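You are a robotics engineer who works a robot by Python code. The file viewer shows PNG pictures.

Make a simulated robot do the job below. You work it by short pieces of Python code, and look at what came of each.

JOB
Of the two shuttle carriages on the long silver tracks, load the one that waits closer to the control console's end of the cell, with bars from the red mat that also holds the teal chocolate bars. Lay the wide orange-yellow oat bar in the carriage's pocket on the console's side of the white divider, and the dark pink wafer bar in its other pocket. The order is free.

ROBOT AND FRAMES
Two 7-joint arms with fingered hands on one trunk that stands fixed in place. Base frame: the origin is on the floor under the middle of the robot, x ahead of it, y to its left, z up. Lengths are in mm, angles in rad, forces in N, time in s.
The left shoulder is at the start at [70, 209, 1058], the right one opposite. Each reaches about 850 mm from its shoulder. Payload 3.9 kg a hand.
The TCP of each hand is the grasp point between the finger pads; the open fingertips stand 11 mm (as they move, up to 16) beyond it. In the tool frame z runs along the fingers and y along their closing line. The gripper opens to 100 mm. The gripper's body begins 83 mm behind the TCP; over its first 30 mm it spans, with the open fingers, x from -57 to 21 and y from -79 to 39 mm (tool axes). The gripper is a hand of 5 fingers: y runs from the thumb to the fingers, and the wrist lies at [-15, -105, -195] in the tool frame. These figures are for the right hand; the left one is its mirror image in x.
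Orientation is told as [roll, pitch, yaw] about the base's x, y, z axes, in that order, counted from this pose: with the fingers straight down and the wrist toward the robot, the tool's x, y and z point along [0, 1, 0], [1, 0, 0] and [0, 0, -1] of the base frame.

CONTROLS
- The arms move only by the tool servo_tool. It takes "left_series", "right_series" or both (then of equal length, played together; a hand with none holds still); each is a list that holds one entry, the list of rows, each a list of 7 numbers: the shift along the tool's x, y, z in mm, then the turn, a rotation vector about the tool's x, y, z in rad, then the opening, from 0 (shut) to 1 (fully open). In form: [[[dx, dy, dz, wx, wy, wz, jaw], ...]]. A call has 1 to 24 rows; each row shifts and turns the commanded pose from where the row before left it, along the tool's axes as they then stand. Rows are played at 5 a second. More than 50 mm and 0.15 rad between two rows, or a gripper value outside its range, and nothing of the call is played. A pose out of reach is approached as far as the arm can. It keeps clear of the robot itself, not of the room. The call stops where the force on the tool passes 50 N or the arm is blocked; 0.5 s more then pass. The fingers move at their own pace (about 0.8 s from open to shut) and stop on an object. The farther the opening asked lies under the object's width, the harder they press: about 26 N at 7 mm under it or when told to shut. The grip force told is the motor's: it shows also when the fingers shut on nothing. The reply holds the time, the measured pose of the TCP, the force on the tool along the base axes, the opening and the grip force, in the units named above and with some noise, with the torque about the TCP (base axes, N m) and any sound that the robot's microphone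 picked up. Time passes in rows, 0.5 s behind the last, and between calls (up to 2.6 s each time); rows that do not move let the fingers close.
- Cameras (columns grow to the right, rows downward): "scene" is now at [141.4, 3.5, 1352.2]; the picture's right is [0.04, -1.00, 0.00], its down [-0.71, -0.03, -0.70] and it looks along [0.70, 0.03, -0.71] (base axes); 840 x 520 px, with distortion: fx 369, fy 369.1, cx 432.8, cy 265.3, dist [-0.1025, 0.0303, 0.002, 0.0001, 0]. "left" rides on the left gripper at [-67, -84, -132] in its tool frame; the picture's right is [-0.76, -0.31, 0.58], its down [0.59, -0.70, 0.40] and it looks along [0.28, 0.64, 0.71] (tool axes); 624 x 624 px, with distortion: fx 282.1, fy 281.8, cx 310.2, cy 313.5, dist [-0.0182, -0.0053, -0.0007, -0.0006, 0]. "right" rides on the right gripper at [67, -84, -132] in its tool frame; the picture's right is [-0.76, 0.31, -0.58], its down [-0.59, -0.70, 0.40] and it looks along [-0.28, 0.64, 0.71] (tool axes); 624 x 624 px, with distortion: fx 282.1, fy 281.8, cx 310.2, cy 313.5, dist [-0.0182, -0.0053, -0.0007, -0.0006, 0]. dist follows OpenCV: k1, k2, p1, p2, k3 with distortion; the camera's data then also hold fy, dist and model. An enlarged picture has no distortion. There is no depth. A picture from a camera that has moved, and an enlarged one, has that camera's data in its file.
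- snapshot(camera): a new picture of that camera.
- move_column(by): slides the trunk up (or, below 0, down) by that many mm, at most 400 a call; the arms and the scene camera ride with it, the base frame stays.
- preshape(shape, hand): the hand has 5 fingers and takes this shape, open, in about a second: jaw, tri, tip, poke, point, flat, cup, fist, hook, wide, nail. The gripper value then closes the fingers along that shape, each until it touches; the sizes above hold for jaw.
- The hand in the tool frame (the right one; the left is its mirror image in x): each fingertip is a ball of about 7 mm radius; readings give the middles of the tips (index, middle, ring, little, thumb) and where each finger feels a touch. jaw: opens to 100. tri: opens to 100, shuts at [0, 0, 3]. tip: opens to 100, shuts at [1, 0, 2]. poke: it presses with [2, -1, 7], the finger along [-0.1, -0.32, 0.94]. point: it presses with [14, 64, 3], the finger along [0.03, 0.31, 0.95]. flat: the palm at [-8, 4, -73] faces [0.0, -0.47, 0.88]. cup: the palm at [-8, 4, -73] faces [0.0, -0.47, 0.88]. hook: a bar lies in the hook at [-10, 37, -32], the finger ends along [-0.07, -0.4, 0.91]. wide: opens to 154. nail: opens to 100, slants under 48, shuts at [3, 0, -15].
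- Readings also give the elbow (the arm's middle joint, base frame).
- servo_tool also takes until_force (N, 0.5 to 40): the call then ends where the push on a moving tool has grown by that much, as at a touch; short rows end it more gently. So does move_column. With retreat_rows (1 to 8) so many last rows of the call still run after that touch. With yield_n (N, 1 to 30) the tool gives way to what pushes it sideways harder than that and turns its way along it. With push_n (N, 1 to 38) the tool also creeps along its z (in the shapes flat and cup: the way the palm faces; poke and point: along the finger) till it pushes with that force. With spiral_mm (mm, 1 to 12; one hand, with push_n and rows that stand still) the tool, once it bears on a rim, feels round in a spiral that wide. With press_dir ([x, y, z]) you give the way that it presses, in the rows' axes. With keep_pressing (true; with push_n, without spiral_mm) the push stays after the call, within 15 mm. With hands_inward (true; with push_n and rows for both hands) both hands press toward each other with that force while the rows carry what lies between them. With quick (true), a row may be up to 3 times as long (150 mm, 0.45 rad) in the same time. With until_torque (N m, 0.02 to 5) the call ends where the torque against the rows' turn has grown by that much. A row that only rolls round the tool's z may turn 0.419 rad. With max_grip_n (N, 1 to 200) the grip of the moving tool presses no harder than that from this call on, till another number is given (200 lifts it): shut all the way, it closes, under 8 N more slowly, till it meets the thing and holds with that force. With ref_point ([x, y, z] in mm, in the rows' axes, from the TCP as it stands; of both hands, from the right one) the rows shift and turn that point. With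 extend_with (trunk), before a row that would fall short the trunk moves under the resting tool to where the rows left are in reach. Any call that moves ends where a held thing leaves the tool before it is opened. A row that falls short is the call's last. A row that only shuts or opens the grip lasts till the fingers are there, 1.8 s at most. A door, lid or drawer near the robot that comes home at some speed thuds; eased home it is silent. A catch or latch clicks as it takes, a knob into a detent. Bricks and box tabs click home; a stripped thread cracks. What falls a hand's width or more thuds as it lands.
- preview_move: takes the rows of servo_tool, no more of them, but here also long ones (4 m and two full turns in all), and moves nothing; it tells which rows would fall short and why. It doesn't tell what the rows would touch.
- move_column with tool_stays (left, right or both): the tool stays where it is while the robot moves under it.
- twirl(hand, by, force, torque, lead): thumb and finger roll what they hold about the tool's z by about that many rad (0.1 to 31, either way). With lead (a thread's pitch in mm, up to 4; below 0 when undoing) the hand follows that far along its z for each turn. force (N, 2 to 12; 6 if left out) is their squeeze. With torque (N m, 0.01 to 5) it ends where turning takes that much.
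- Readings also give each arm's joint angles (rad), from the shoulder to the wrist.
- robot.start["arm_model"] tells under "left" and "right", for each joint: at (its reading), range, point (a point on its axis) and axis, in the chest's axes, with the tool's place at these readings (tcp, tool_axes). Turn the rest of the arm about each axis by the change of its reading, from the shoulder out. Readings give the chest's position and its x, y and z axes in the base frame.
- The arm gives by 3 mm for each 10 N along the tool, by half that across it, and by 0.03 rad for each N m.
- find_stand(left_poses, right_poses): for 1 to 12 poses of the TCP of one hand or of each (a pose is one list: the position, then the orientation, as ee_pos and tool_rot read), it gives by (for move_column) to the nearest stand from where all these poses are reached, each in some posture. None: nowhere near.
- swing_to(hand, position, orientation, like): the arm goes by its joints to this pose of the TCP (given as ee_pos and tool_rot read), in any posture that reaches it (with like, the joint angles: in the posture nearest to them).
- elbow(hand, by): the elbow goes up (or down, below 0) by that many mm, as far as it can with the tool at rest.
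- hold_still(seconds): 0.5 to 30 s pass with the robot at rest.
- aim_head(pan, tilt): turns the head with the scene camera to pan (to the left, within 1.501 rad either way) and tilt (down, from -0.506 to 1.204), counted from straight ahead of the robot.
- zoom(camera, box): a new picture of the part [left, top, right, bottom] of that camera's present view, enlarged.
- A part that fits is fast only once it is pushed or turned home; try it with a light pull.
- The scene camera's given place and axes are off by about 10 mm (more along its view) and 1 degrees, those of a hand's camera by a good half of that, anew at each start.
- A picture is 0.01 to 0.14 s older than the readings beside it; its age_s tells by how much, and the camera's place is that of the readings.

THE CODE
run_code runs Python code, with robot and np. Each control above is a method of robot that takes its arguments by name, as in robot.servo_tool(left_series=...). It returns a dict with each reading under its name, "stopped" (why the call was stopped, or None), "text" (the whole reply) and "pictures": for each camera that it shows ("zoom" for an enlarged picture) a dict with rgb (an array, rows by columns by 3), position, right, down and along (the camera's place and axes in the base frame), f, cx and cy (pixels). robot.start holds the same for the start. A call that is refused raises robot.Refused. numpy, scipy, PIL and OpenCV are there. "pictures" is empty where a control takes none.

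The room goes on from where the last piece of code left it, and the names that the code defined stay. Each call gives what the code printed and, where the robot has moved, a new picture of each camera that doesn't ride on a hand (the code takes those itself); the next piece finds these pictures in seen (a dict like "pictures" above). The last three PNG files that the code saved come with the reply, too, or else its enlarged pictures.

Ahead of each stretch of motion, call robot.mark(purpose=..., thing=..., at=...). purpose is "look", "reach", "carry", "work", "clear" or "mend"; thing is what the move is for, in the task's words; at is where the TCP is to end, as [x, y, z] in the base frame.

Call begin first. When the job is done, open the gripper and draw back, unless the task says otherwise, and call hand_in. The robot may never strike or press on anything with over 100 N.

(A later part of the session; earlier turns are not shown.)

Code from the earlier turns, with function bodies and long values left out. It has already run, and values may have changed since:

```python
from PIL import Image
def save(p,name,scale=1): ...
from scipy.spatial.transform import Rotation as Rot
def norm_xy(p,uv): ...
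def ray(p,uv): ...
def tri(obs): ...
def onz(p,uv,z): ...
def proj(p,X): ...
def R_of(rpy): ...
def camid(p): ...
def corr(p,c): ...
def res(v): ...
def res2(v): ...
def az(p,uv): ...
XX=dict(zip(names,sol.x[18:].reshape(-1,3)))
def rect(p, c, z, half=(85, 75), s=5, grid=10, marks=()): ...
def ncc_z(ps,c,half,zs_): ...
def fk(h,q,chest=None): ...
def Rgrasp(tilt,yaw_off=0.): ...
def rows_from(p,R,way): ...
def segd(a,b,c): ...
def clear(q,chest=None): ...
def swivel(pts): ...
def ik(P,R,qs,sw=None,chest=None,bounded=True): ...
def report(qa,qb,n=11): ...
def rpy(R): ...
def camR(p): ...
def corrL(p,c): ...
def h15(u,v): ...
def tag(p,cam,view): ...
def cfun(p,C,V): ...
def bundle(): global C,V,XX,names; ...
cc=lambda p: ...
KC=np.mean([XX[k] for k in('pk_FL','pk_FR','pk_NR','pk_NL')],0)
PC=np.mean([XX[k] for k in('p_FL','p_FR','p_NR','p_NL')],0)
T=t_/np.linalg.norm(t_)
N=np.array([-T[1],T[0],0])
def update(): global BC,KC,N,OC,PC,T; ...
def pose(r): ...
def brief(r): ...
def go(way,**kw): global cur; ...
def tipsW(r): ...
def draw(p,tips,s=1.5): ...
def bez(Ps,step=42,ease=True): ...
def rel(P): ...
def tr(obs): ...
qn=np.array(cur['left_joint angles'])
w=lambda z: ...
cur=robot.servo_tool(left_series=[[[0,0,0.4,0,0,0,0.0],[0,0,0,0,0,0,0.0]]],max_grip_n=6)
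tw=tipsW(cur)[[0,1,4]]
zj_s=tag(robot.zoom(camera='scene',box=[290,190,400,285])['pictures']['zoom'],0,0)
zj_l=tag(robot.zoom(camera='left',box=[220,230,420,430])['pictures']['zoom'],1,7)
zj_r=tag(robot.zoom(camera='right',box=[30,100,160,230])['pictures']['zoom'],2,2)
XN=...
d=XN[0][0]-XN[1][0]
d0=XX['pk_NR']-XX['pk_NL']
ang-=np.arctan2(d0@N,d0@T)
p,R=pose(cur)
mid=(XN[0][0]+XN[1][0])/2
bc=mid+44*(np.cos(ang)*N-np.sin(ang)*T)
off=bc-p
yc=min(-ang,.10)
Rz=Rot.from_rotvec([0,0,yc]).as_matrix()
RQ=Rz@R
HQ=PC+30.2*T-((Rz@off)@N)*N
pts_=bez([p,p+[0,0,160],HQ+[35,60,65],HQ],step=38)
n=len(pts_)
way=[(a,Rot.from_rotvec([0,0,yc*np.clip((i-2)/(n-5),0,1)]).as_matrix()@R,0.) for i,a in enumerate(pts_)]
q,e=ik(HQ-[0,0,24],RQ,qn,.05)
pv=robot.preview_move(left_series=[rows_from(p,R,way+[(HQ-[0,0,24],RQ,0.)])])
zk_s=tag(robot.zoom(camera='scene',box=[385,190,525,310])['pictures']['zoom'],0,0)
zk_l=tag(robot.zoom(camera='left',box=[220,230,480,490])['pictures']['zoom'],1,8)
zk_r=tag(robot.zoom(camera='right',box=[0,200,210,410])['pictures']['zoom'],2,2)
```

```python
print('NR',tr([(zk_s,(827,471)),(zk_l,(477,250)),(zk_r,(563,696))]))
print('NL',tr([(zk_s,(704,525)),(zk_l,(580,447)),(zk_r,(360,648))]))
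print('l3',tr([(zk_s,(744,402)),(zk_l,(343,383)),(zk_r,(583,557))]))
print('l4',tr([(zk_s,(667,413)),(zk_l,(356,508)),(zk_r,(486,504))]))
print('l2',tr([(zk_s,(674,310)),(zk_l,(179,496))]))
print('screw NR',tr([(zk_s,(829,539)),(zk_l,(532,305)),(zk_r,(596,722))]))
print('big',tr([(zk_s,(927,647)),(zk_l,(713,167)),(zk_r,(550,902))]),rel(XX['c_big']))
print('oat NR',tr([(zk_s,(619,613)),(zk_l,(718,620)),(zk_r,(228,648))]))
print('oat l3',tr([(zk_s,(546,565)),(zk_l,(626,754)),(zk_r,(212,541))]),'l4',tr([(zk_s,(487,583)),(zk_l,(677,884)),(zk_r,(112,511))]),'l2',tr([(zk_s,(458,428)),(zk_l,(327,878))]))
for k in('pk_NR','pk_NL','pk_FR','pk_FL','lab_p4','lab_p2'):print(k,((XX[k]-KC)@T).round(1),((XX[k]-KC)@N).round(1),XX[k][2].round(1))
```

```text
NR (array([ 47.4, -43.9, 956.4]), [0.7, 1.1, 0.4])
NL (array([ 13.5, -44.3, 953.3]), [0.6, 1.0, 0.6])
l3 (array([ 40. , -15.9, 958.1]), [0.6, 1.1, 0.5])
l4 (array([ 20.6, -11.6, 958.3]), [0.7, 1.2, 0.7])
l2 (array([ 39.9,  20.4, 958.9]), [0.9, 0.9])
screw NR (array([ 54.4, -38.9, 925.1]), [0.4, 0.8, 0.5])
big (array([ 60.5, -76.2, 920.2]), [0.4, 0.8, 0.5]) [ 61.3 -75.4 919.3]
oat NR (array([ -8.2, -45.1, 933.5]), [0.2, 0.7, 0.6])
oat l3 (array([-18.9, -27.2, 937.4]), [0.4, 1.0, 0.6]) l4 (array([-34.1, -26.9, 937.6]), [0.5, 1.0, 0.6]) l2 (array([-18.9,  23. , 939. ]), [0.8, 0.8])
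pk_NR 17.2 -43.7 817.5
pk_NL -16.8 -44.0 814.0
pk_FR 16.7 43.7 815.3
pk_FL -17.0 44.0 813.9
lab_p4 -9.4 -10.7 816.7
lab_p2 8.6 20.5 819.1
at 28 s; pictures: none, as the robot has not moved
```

```python
p,R=pose(cur)
G=PC+30.2*T-2.4*N;w=lambda z:np.r_[G[:2],z]
go([(w(951),R,0.),(w(943),R,0.),(w(938.5),R,0.),(w(936),R,0.),(w(934.8),R,0.)],until_force=2)
print('tcp',rel(pose(cur)[0]),[rel(a) for a in tipsW(cur)[[0,1,4]]])
zk_s=tag(robot.zoom(camera='scene',box=[385,200,525,320])['pictures']['zoom'],0,0);save(zk_s,'a.png',1.5)
zk_l=tag(robot.zoom(camera='left',box=[220,230,480,490])['pictures']['zoom'],1,8);save(zk_l,'b.png',1.5)
zk_r=tag(robot.zoom(camera='right',box=[0,200,210,410])['pictures']['zoom'],2,2);save(zk_r,'c.png',1.5)
```

```text
{'ee_pos': [572.9, -35.4, 935.6], 'tool_rot': [0.074, -0.009, -1.021], 'wrist_force': [0.0, -0.5, 0.1], 'moment': [0.02, -0.02, -0.01], 'finger_gap': 22.9, 'grasp_force': 6.1, 'shape': 'tri', 'fingertips': [[-7.7, 16.1, 4.4], [8.6, 17.9, 3.7], [22.3, -19.6, -54.6], [32.6, -16.7, -63.0], [-0.7, -22.8, 2.9]], 'touch': [[-7.8, 11.4, 4.3], [10.6, 13.3, 3.3], None, None, [-0.1, -17.3, 3.7]], 'joint angles': [1.796, 0.552, 1.485, 1.607, 1.368, 1.107, 2.875], 'elbow': [323.4, 336.8, 1116.2]} stopped None chest [-0.6, -0.5, 1060.2]
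swivel 0.13 post clearance 45
["left joints allow a turn about the tool's z of: [1.396, 0.0]"]
tcp [ 31.   -2.9 935.6] [array([ 47.7,  -8.8, 930.8]), array([ 48.1,   7.5, 932.7]), array([  8.3,  -5.4, 932.5])]
at 30 s; pictures: scene, a.png, b.png, c.png
```

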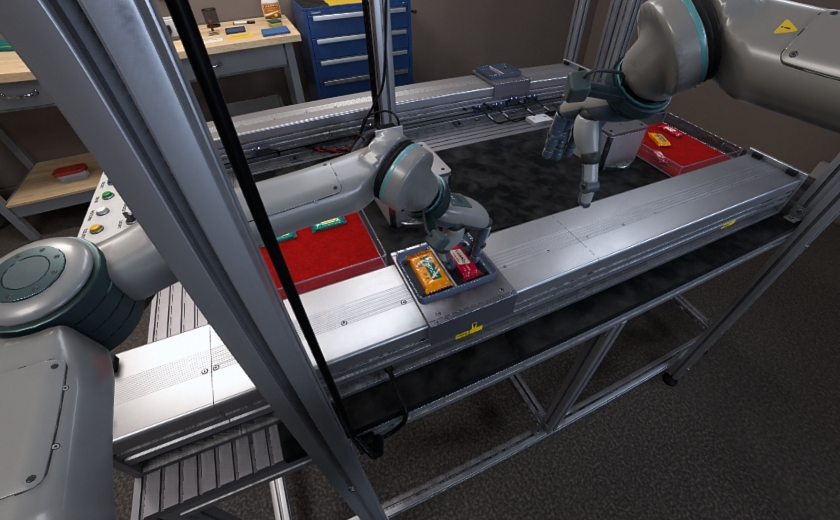

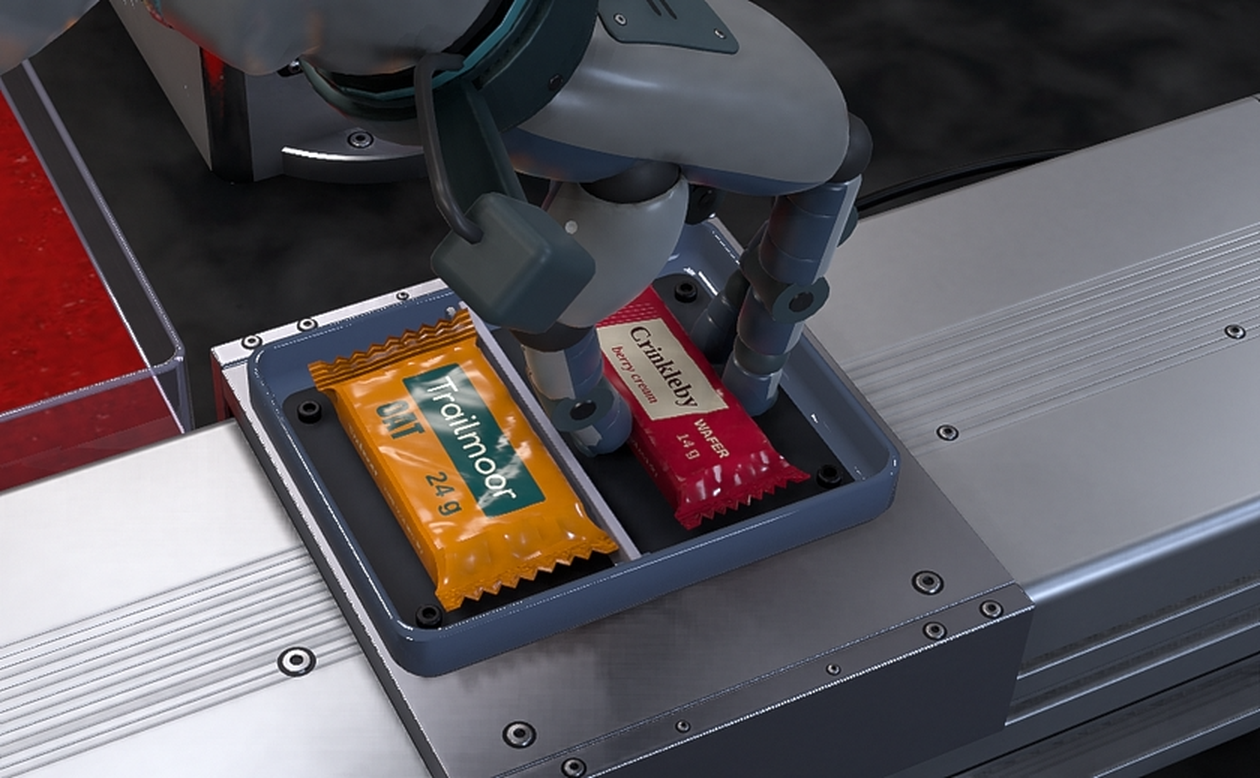

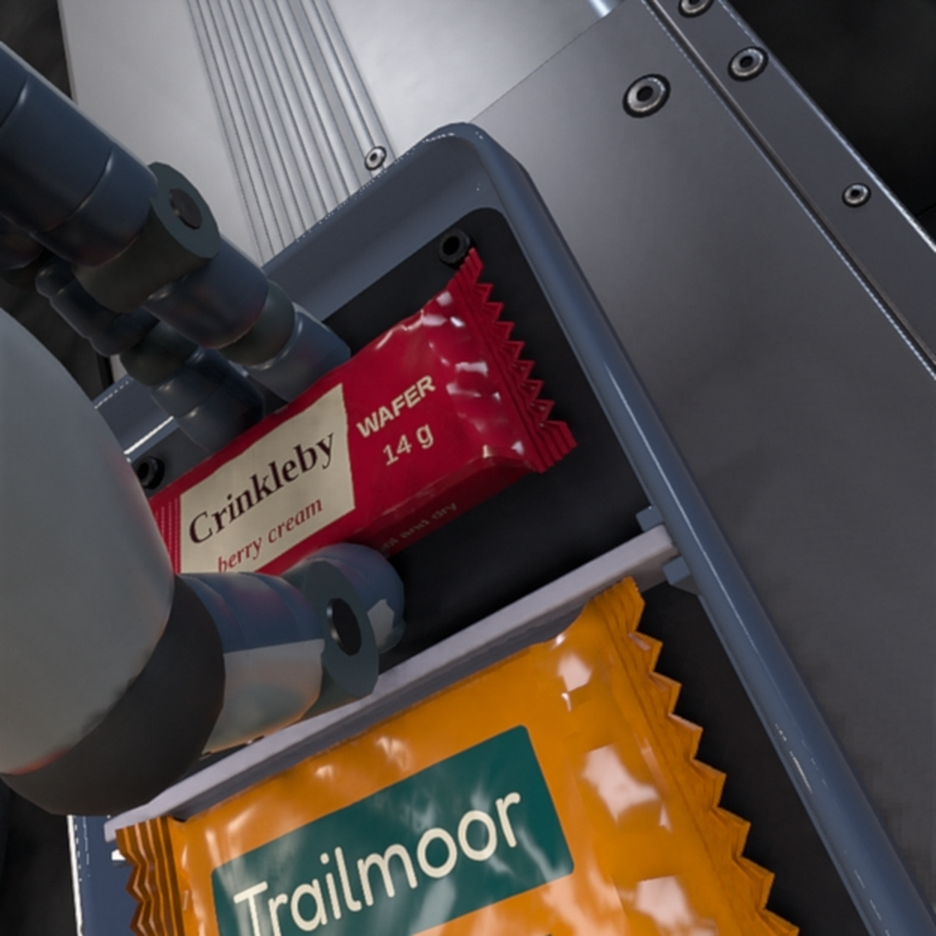

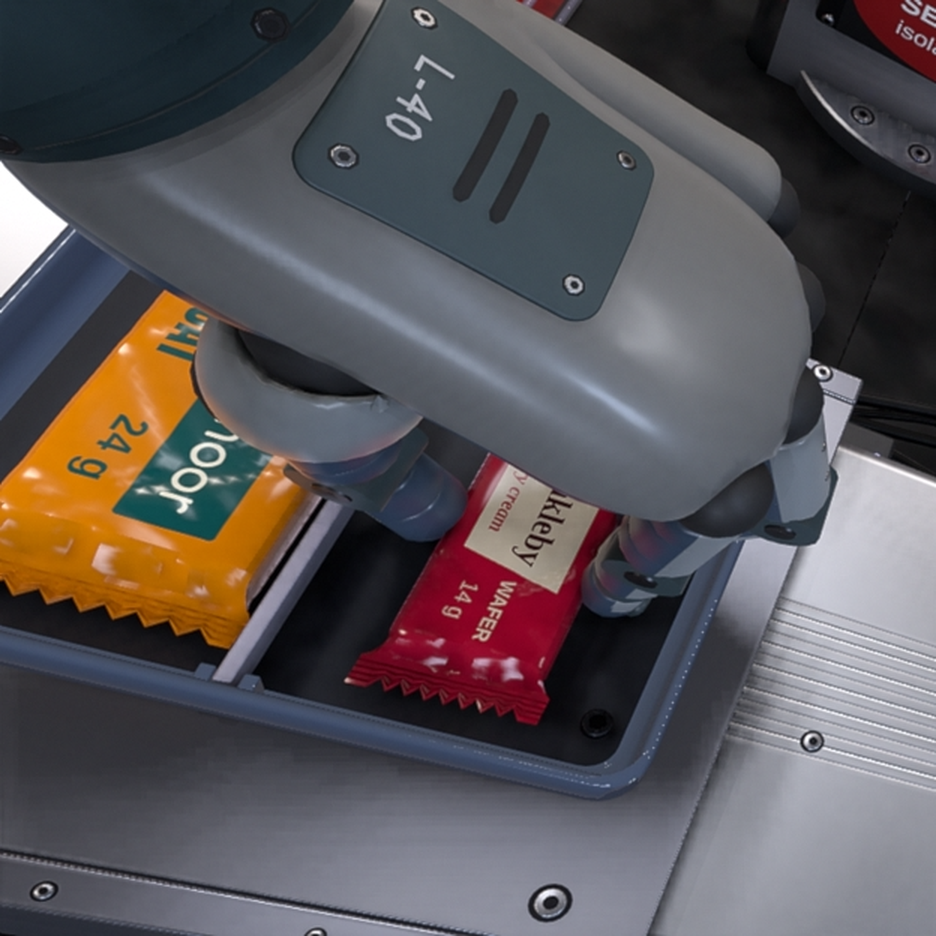

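```python
END=np.array([600.,130.,1060.])
robot.mark(purpose='clear',thing='dark pink wafer bar',at=list(map(float,END)))
p,R=pose(cur)
go([(p,R,.33)])
print([rel(a) for a in tipsW(cur)[[0,1,4]]])
tch=cur.get('left_touch')
if not tch or all(t is None for t in tch):
    p,R=pose(cur)
    pts_=[p+[0,0,7],p+[0,0,22]]+bez([p+[0,0,22],p+[0,0,95],END+[-10,-70,-15],END],step=42)[1:]
    n=len(pts_)
    way=[(a,Rot.from_rotvec([0,0,-.08*np.clip((i-2)/3,0,1)]).as_matrix()@R,.33 if i<3 else min(1.,.33+.25*(i-2))) for i,a in enumerate(pts_)]
    print([np.linalg.norm(np.array(r_[:3])).round(0) for r_ in rows_from(p,R,way)])
    pv=robot.preview_move(left_series=[rows_from(p,R,way)]);print(pv['text'])
    if pv['text'].startswith('every row'): go(way)
zk_s=tag(robot.zoom(camera='scene',box=[385,215,515,315])['pictures']['zoom'],0,0);save(zk_s,'a.png',1.5)
zk_r=tag(robot.zoom(camera='right',box=[0,200,210,410])['pictures']['zoom'],2,2);save(zk_r,'b.png',1.5)
save(robot.zoom(camera='scene',box=[230,170,410,310])['pictures']['zoom'],'c.png')
```

```text
{'ee_pos': [572.9, -35.5, 935.7], 'tool_rot': [0.074, -0.009, -1.021], 'wrist_force': [-1.0, -0.3, 1.3], 'mean force': [0.09, -0.13, 0.09], 'moment': [0.02, -0.03, 0.0], 'finger_gap': 31.7, 'grasp_force': 0.0, 'shape': 'tri', 'fingertips': [[-8.7, 23.9, 4.5], [9.2, 21.8, 3.0], [22.8, -19.4, -50.7], [33.2, -17.0, -59.9], [-0.1, -26.5, 2.9]], 'joint angles': [1.796, 0.552, 1.485, 1.607, 1.368, 1.107, 2.875], 'elbow': [323.4, 336.8, 1116.2]} stopped None chest [-0.6, -0.6, 1060.2]
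swivel 0.13 post clearance 45
["left joints allow a turn about the tool's z of: [1.396, 0.0]"]
[array([ 55.7,  -9.1, 930.8]), array([ 52. ,   8.3, 933.6]), array([  4.7,  -5.2, 932.6])]
[np.float64(7.0), np.float64(15.0), np.float64(35.0), np.float64(35.0), np.float64(35.0), np.float64(36.0), np.float64(36.0), np.float64(25.0), np.float64(11.0)]
every row is in reach
left fingertips at the last pose, as now bent (base frame): [[604.0, 107.0, 1055.0], [618.0, 116.0, 1057.0], [608.0, 158.0, 1112.0], [618.0, 160.0, 1121.0], [589.0, 155.0, 1056.0]]
{'ee_pos': [600.9, 131.9, 1059.3], 'tool_rot': [0.071, -0.012, -1.103], 'wrist_force': [0.0, 0.5, 0.3], 'moment': [-0.01, -0.01, -0.04], 'finger_gap': 99.9, 'grasp_force': 0.0, 'shape': 'tri', 'fingertips': [[-7.6, 54.6, -0.4], [8.7, 56.5, 3.8], [23.9, -16.8, -41.2], [33.5, -16.1, -49.1], [0.2, -58.2, 3.1]], 'joint angles': [1.965, 0.787, 1.552, 1.381, 1.611, 1.497, 2.204], 'elbow': [277.6, 390.6, 1146.7]} stopped None chest [-0.5, -0.5, 1060.2]
swivel -0.0 post clearance 121
["left joints allow a turn about the tool's z of: [0.873, -0.524]"]
at 33 s; pictures: scene, a.png, b.png, c.png
```

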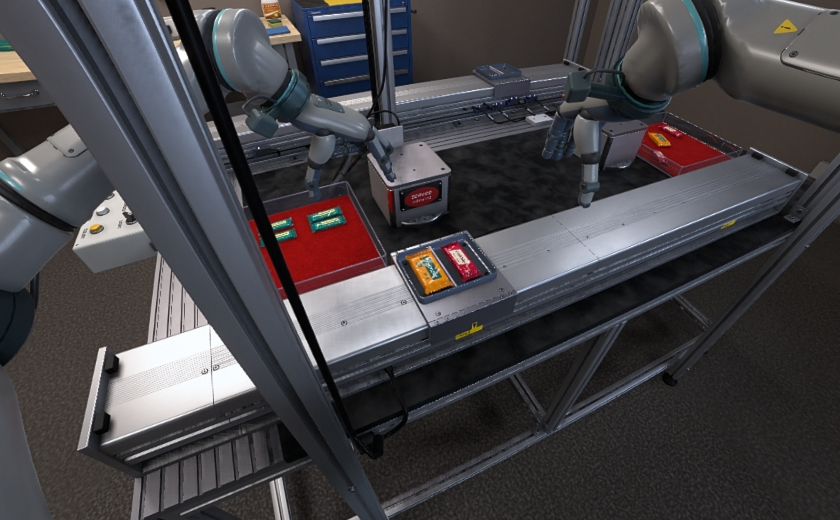

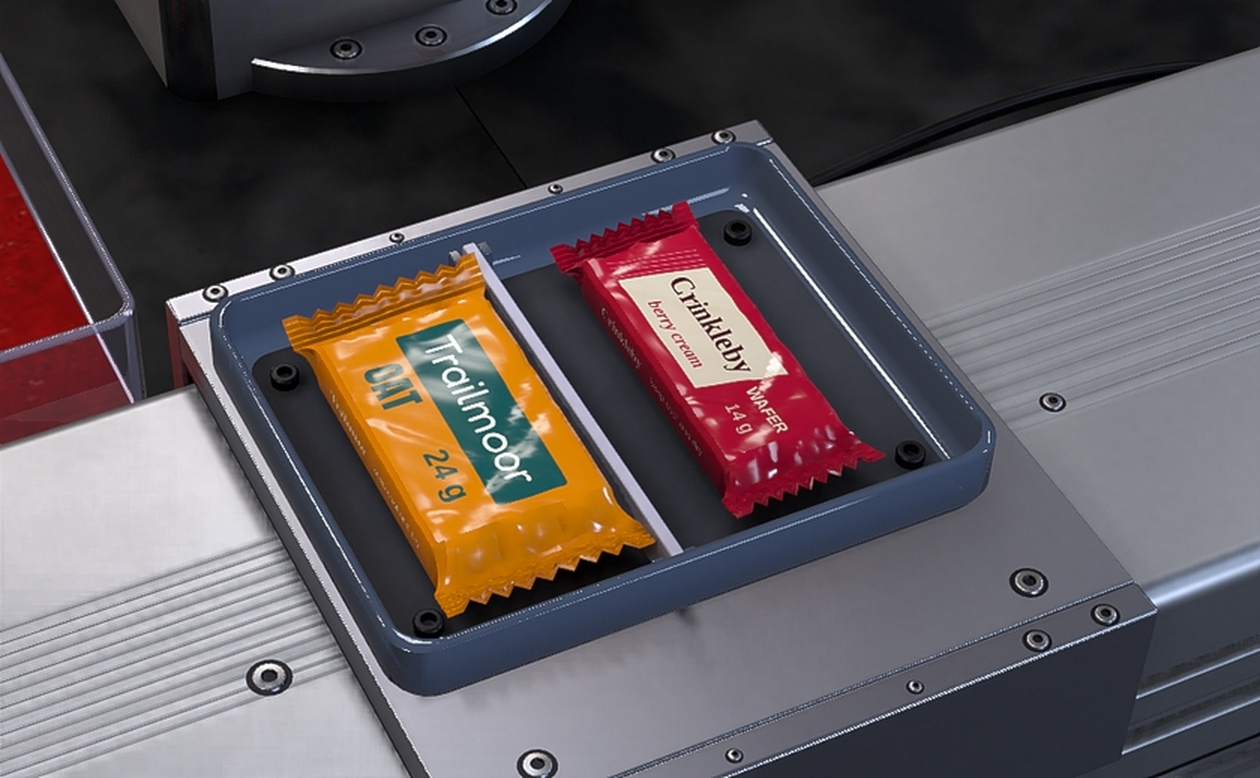

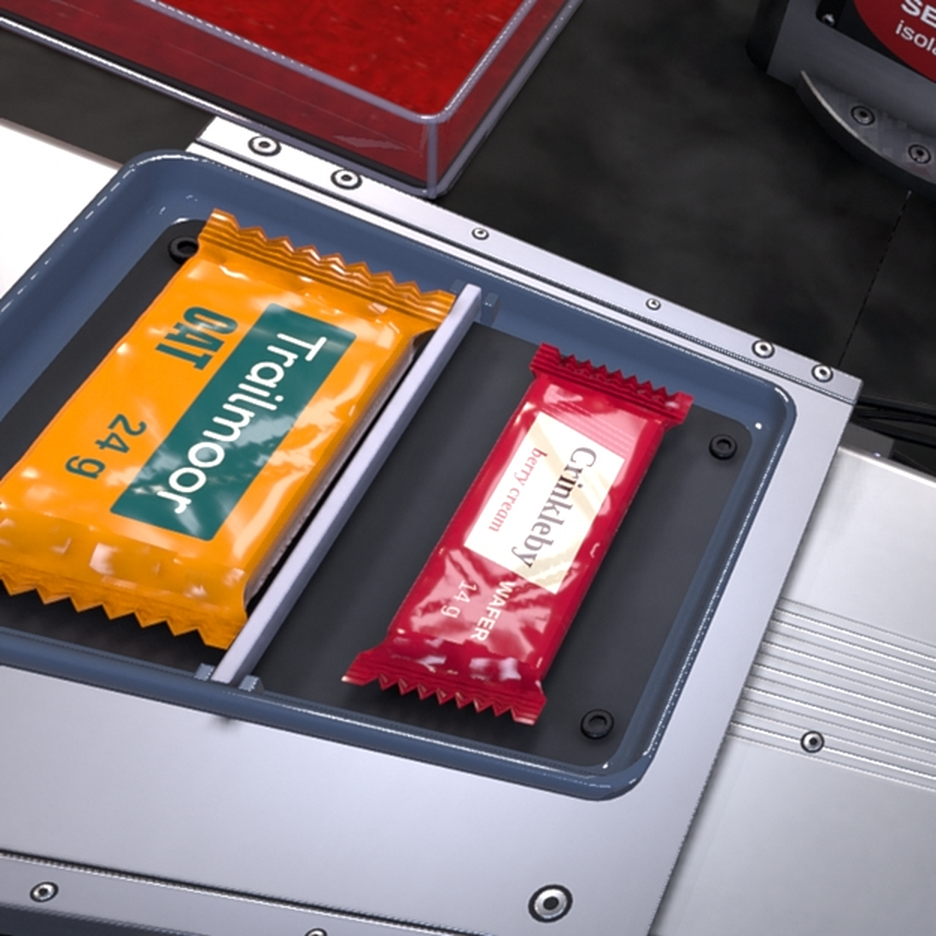

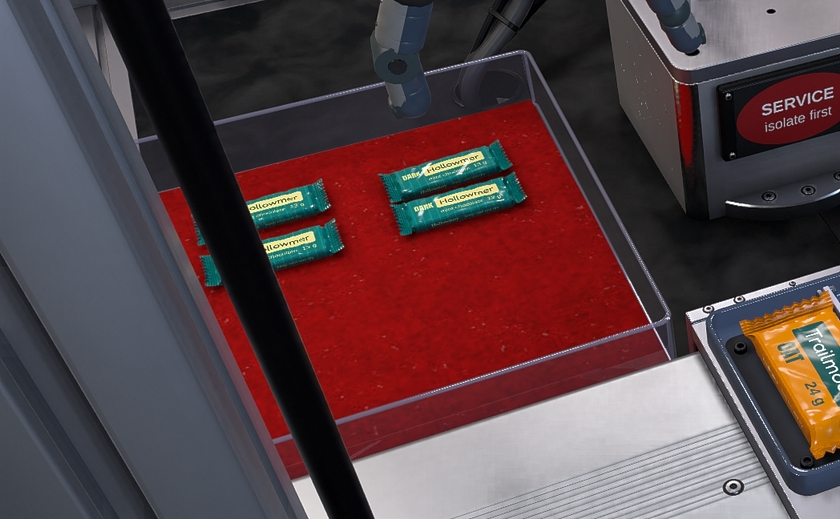

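```python
for nm,a,b in[('oat l1',(397,336),(271,304)),('oat l2',(464,319),(355,335)),('oat l3',(567,484),(212,541)),('oat l4',(497,505),(112,511)),('oat FL',(284,319),(215,208)),('oat NR',(655,541),(228,648)),('pk l1',(619,281),(538,410)),('pk l2',(707,267),(629,456)),('pk l3',(787,373),(556,595)),('pk l4',(697,388),(464,543)),('screw FL',(285,373),(184,249)),('screw FR',(737,231),(724,446)),('screw NR',(909,452),(596,722))]:
    print(nm,tr([(zk_s,a),(zk_r,b)]))
print('before: oat',[XX[k][2].round(1) for k in('lab_o1','lab_o2','lab_o3','lab_o4')],'pink',[XX[k][2].round(1) for k in('lab_p1','lab_p2','lab_p4')])
zz=robot.zoom(camera='left',box=[250,130,560,440])['pictures']['zoom'];save(zz,'a.png',1.5)
Image.fromarray(np.hstack([rect(cc(zk_s),PC,933),rect(cc(zk_r),PC,933)])).save('b.png')
```

```text
oat l1 (array([-33.6,  25.2, 938.3]), [0.1, 0.1])
oat l2 (array([-18.6,  24.9, 937.8]), [0.3, 0.3])
oat l3 (array([-18.9, -26.3, 936.7]), [0.1, 0.1])
oat l4 (array([-34.2, -26. , 937.1]), [0.0, 0.0])
oat FL (array([-52.3,  43.5, 934.9]), [0.2, 0.2])
oat NR (array([ -8.2, -44.3, 932.9]), [0.2, 0.2])
pk l1 (array([ 17.4,  23.4, 936.1]), [0.4, 0.4])
pk l2 (array([ 37.7,  20.9, 934.3]), [0.4, 0.4])
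pk l3 (array([ 37. , -16.7, 935.8]), [0.1, 0.1])
pk l4 (array([ 17.6, -12. , 935.8]), [0.6, 0.6])
screw FL (array([-55.2,  36.5, 926.1]), [0.0, 0.0])
screw FR (array([ 54.8,  37.4, 924.5]), [0.1, 0.1])
screw NR (array([ 54.6, -38.5, 925.2]), [0.3, 0.3])
before: oat [np.float64(819.9), np.float64(819.7), np.float64(819.9), np.float64(819.2)] pink [np.float64(817.5), np.float64(819.1), np.float64(816.7)]
at 33 s; pictures: a.png, b.png
```

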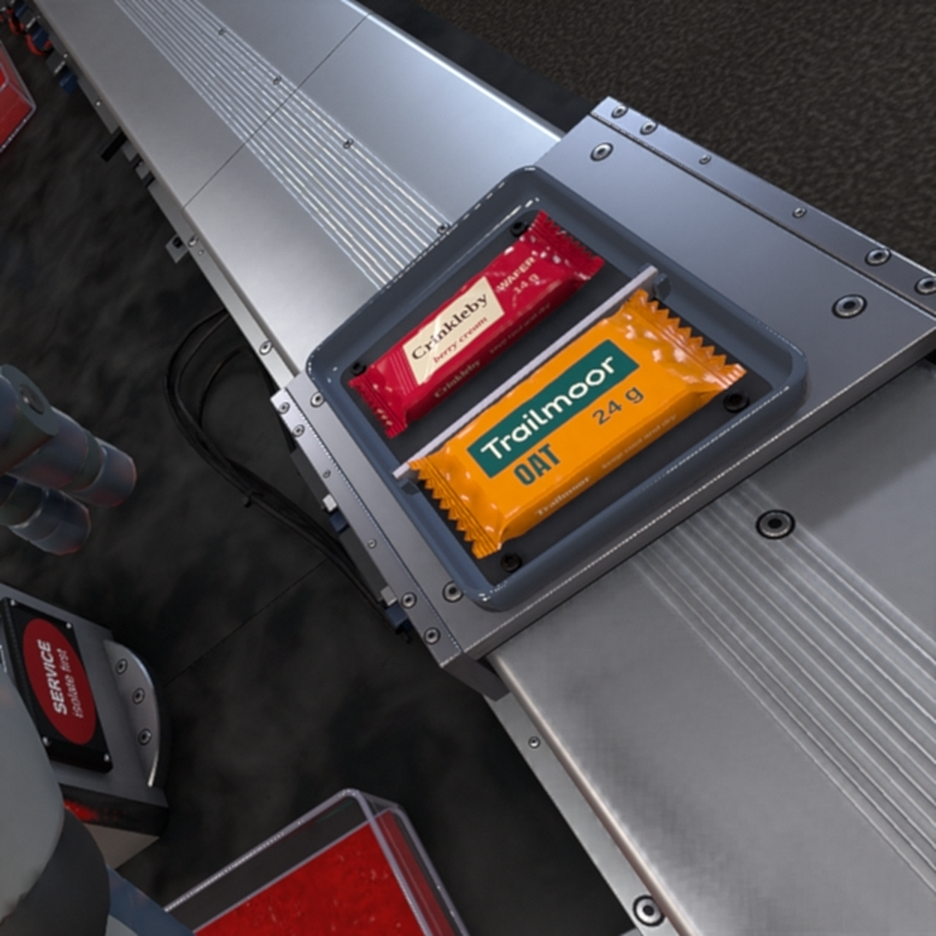

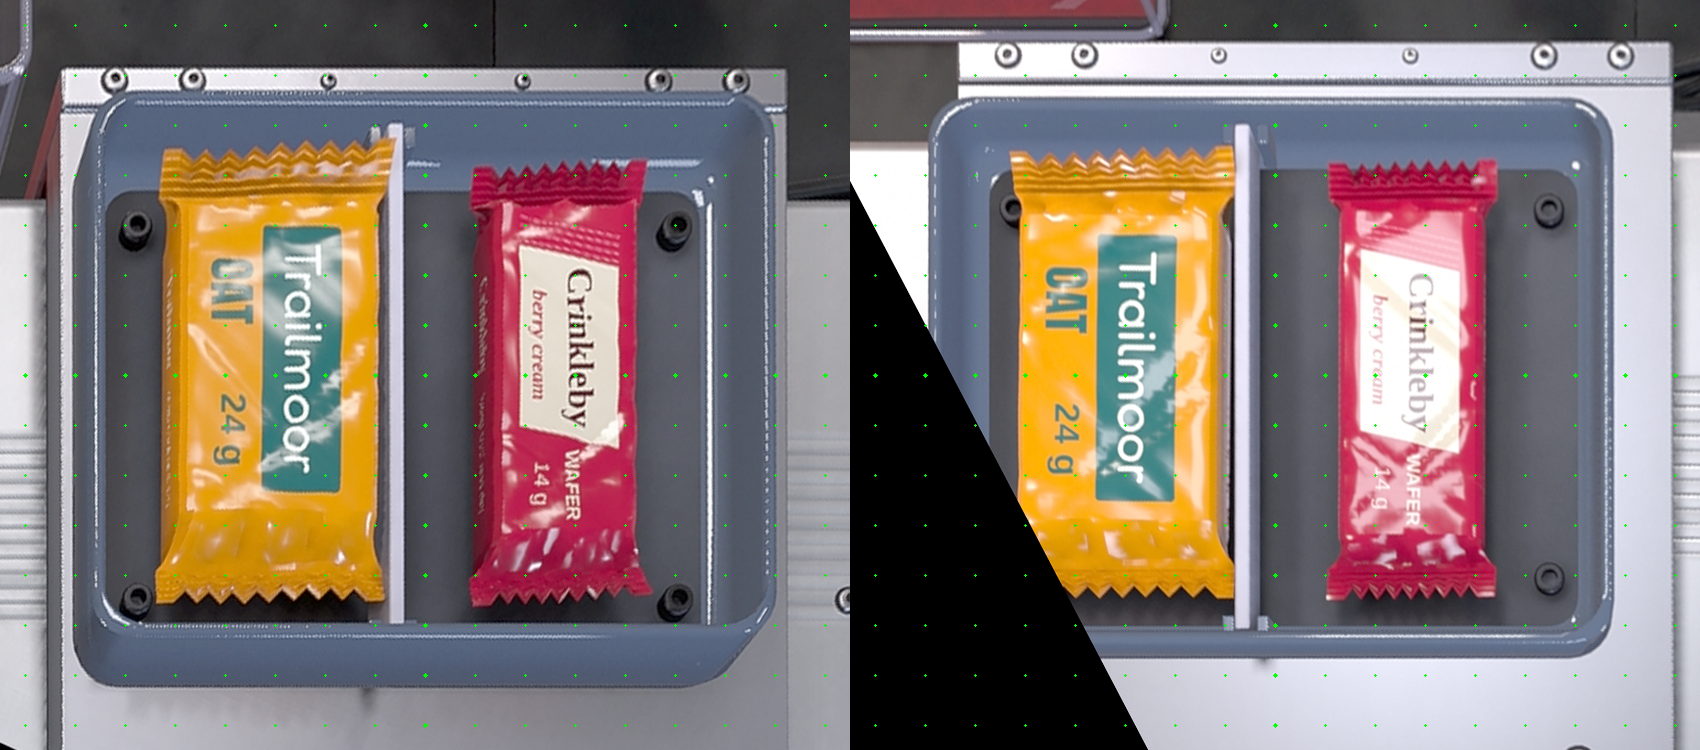

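Request:
hand_in()

```text
Handed in.
```

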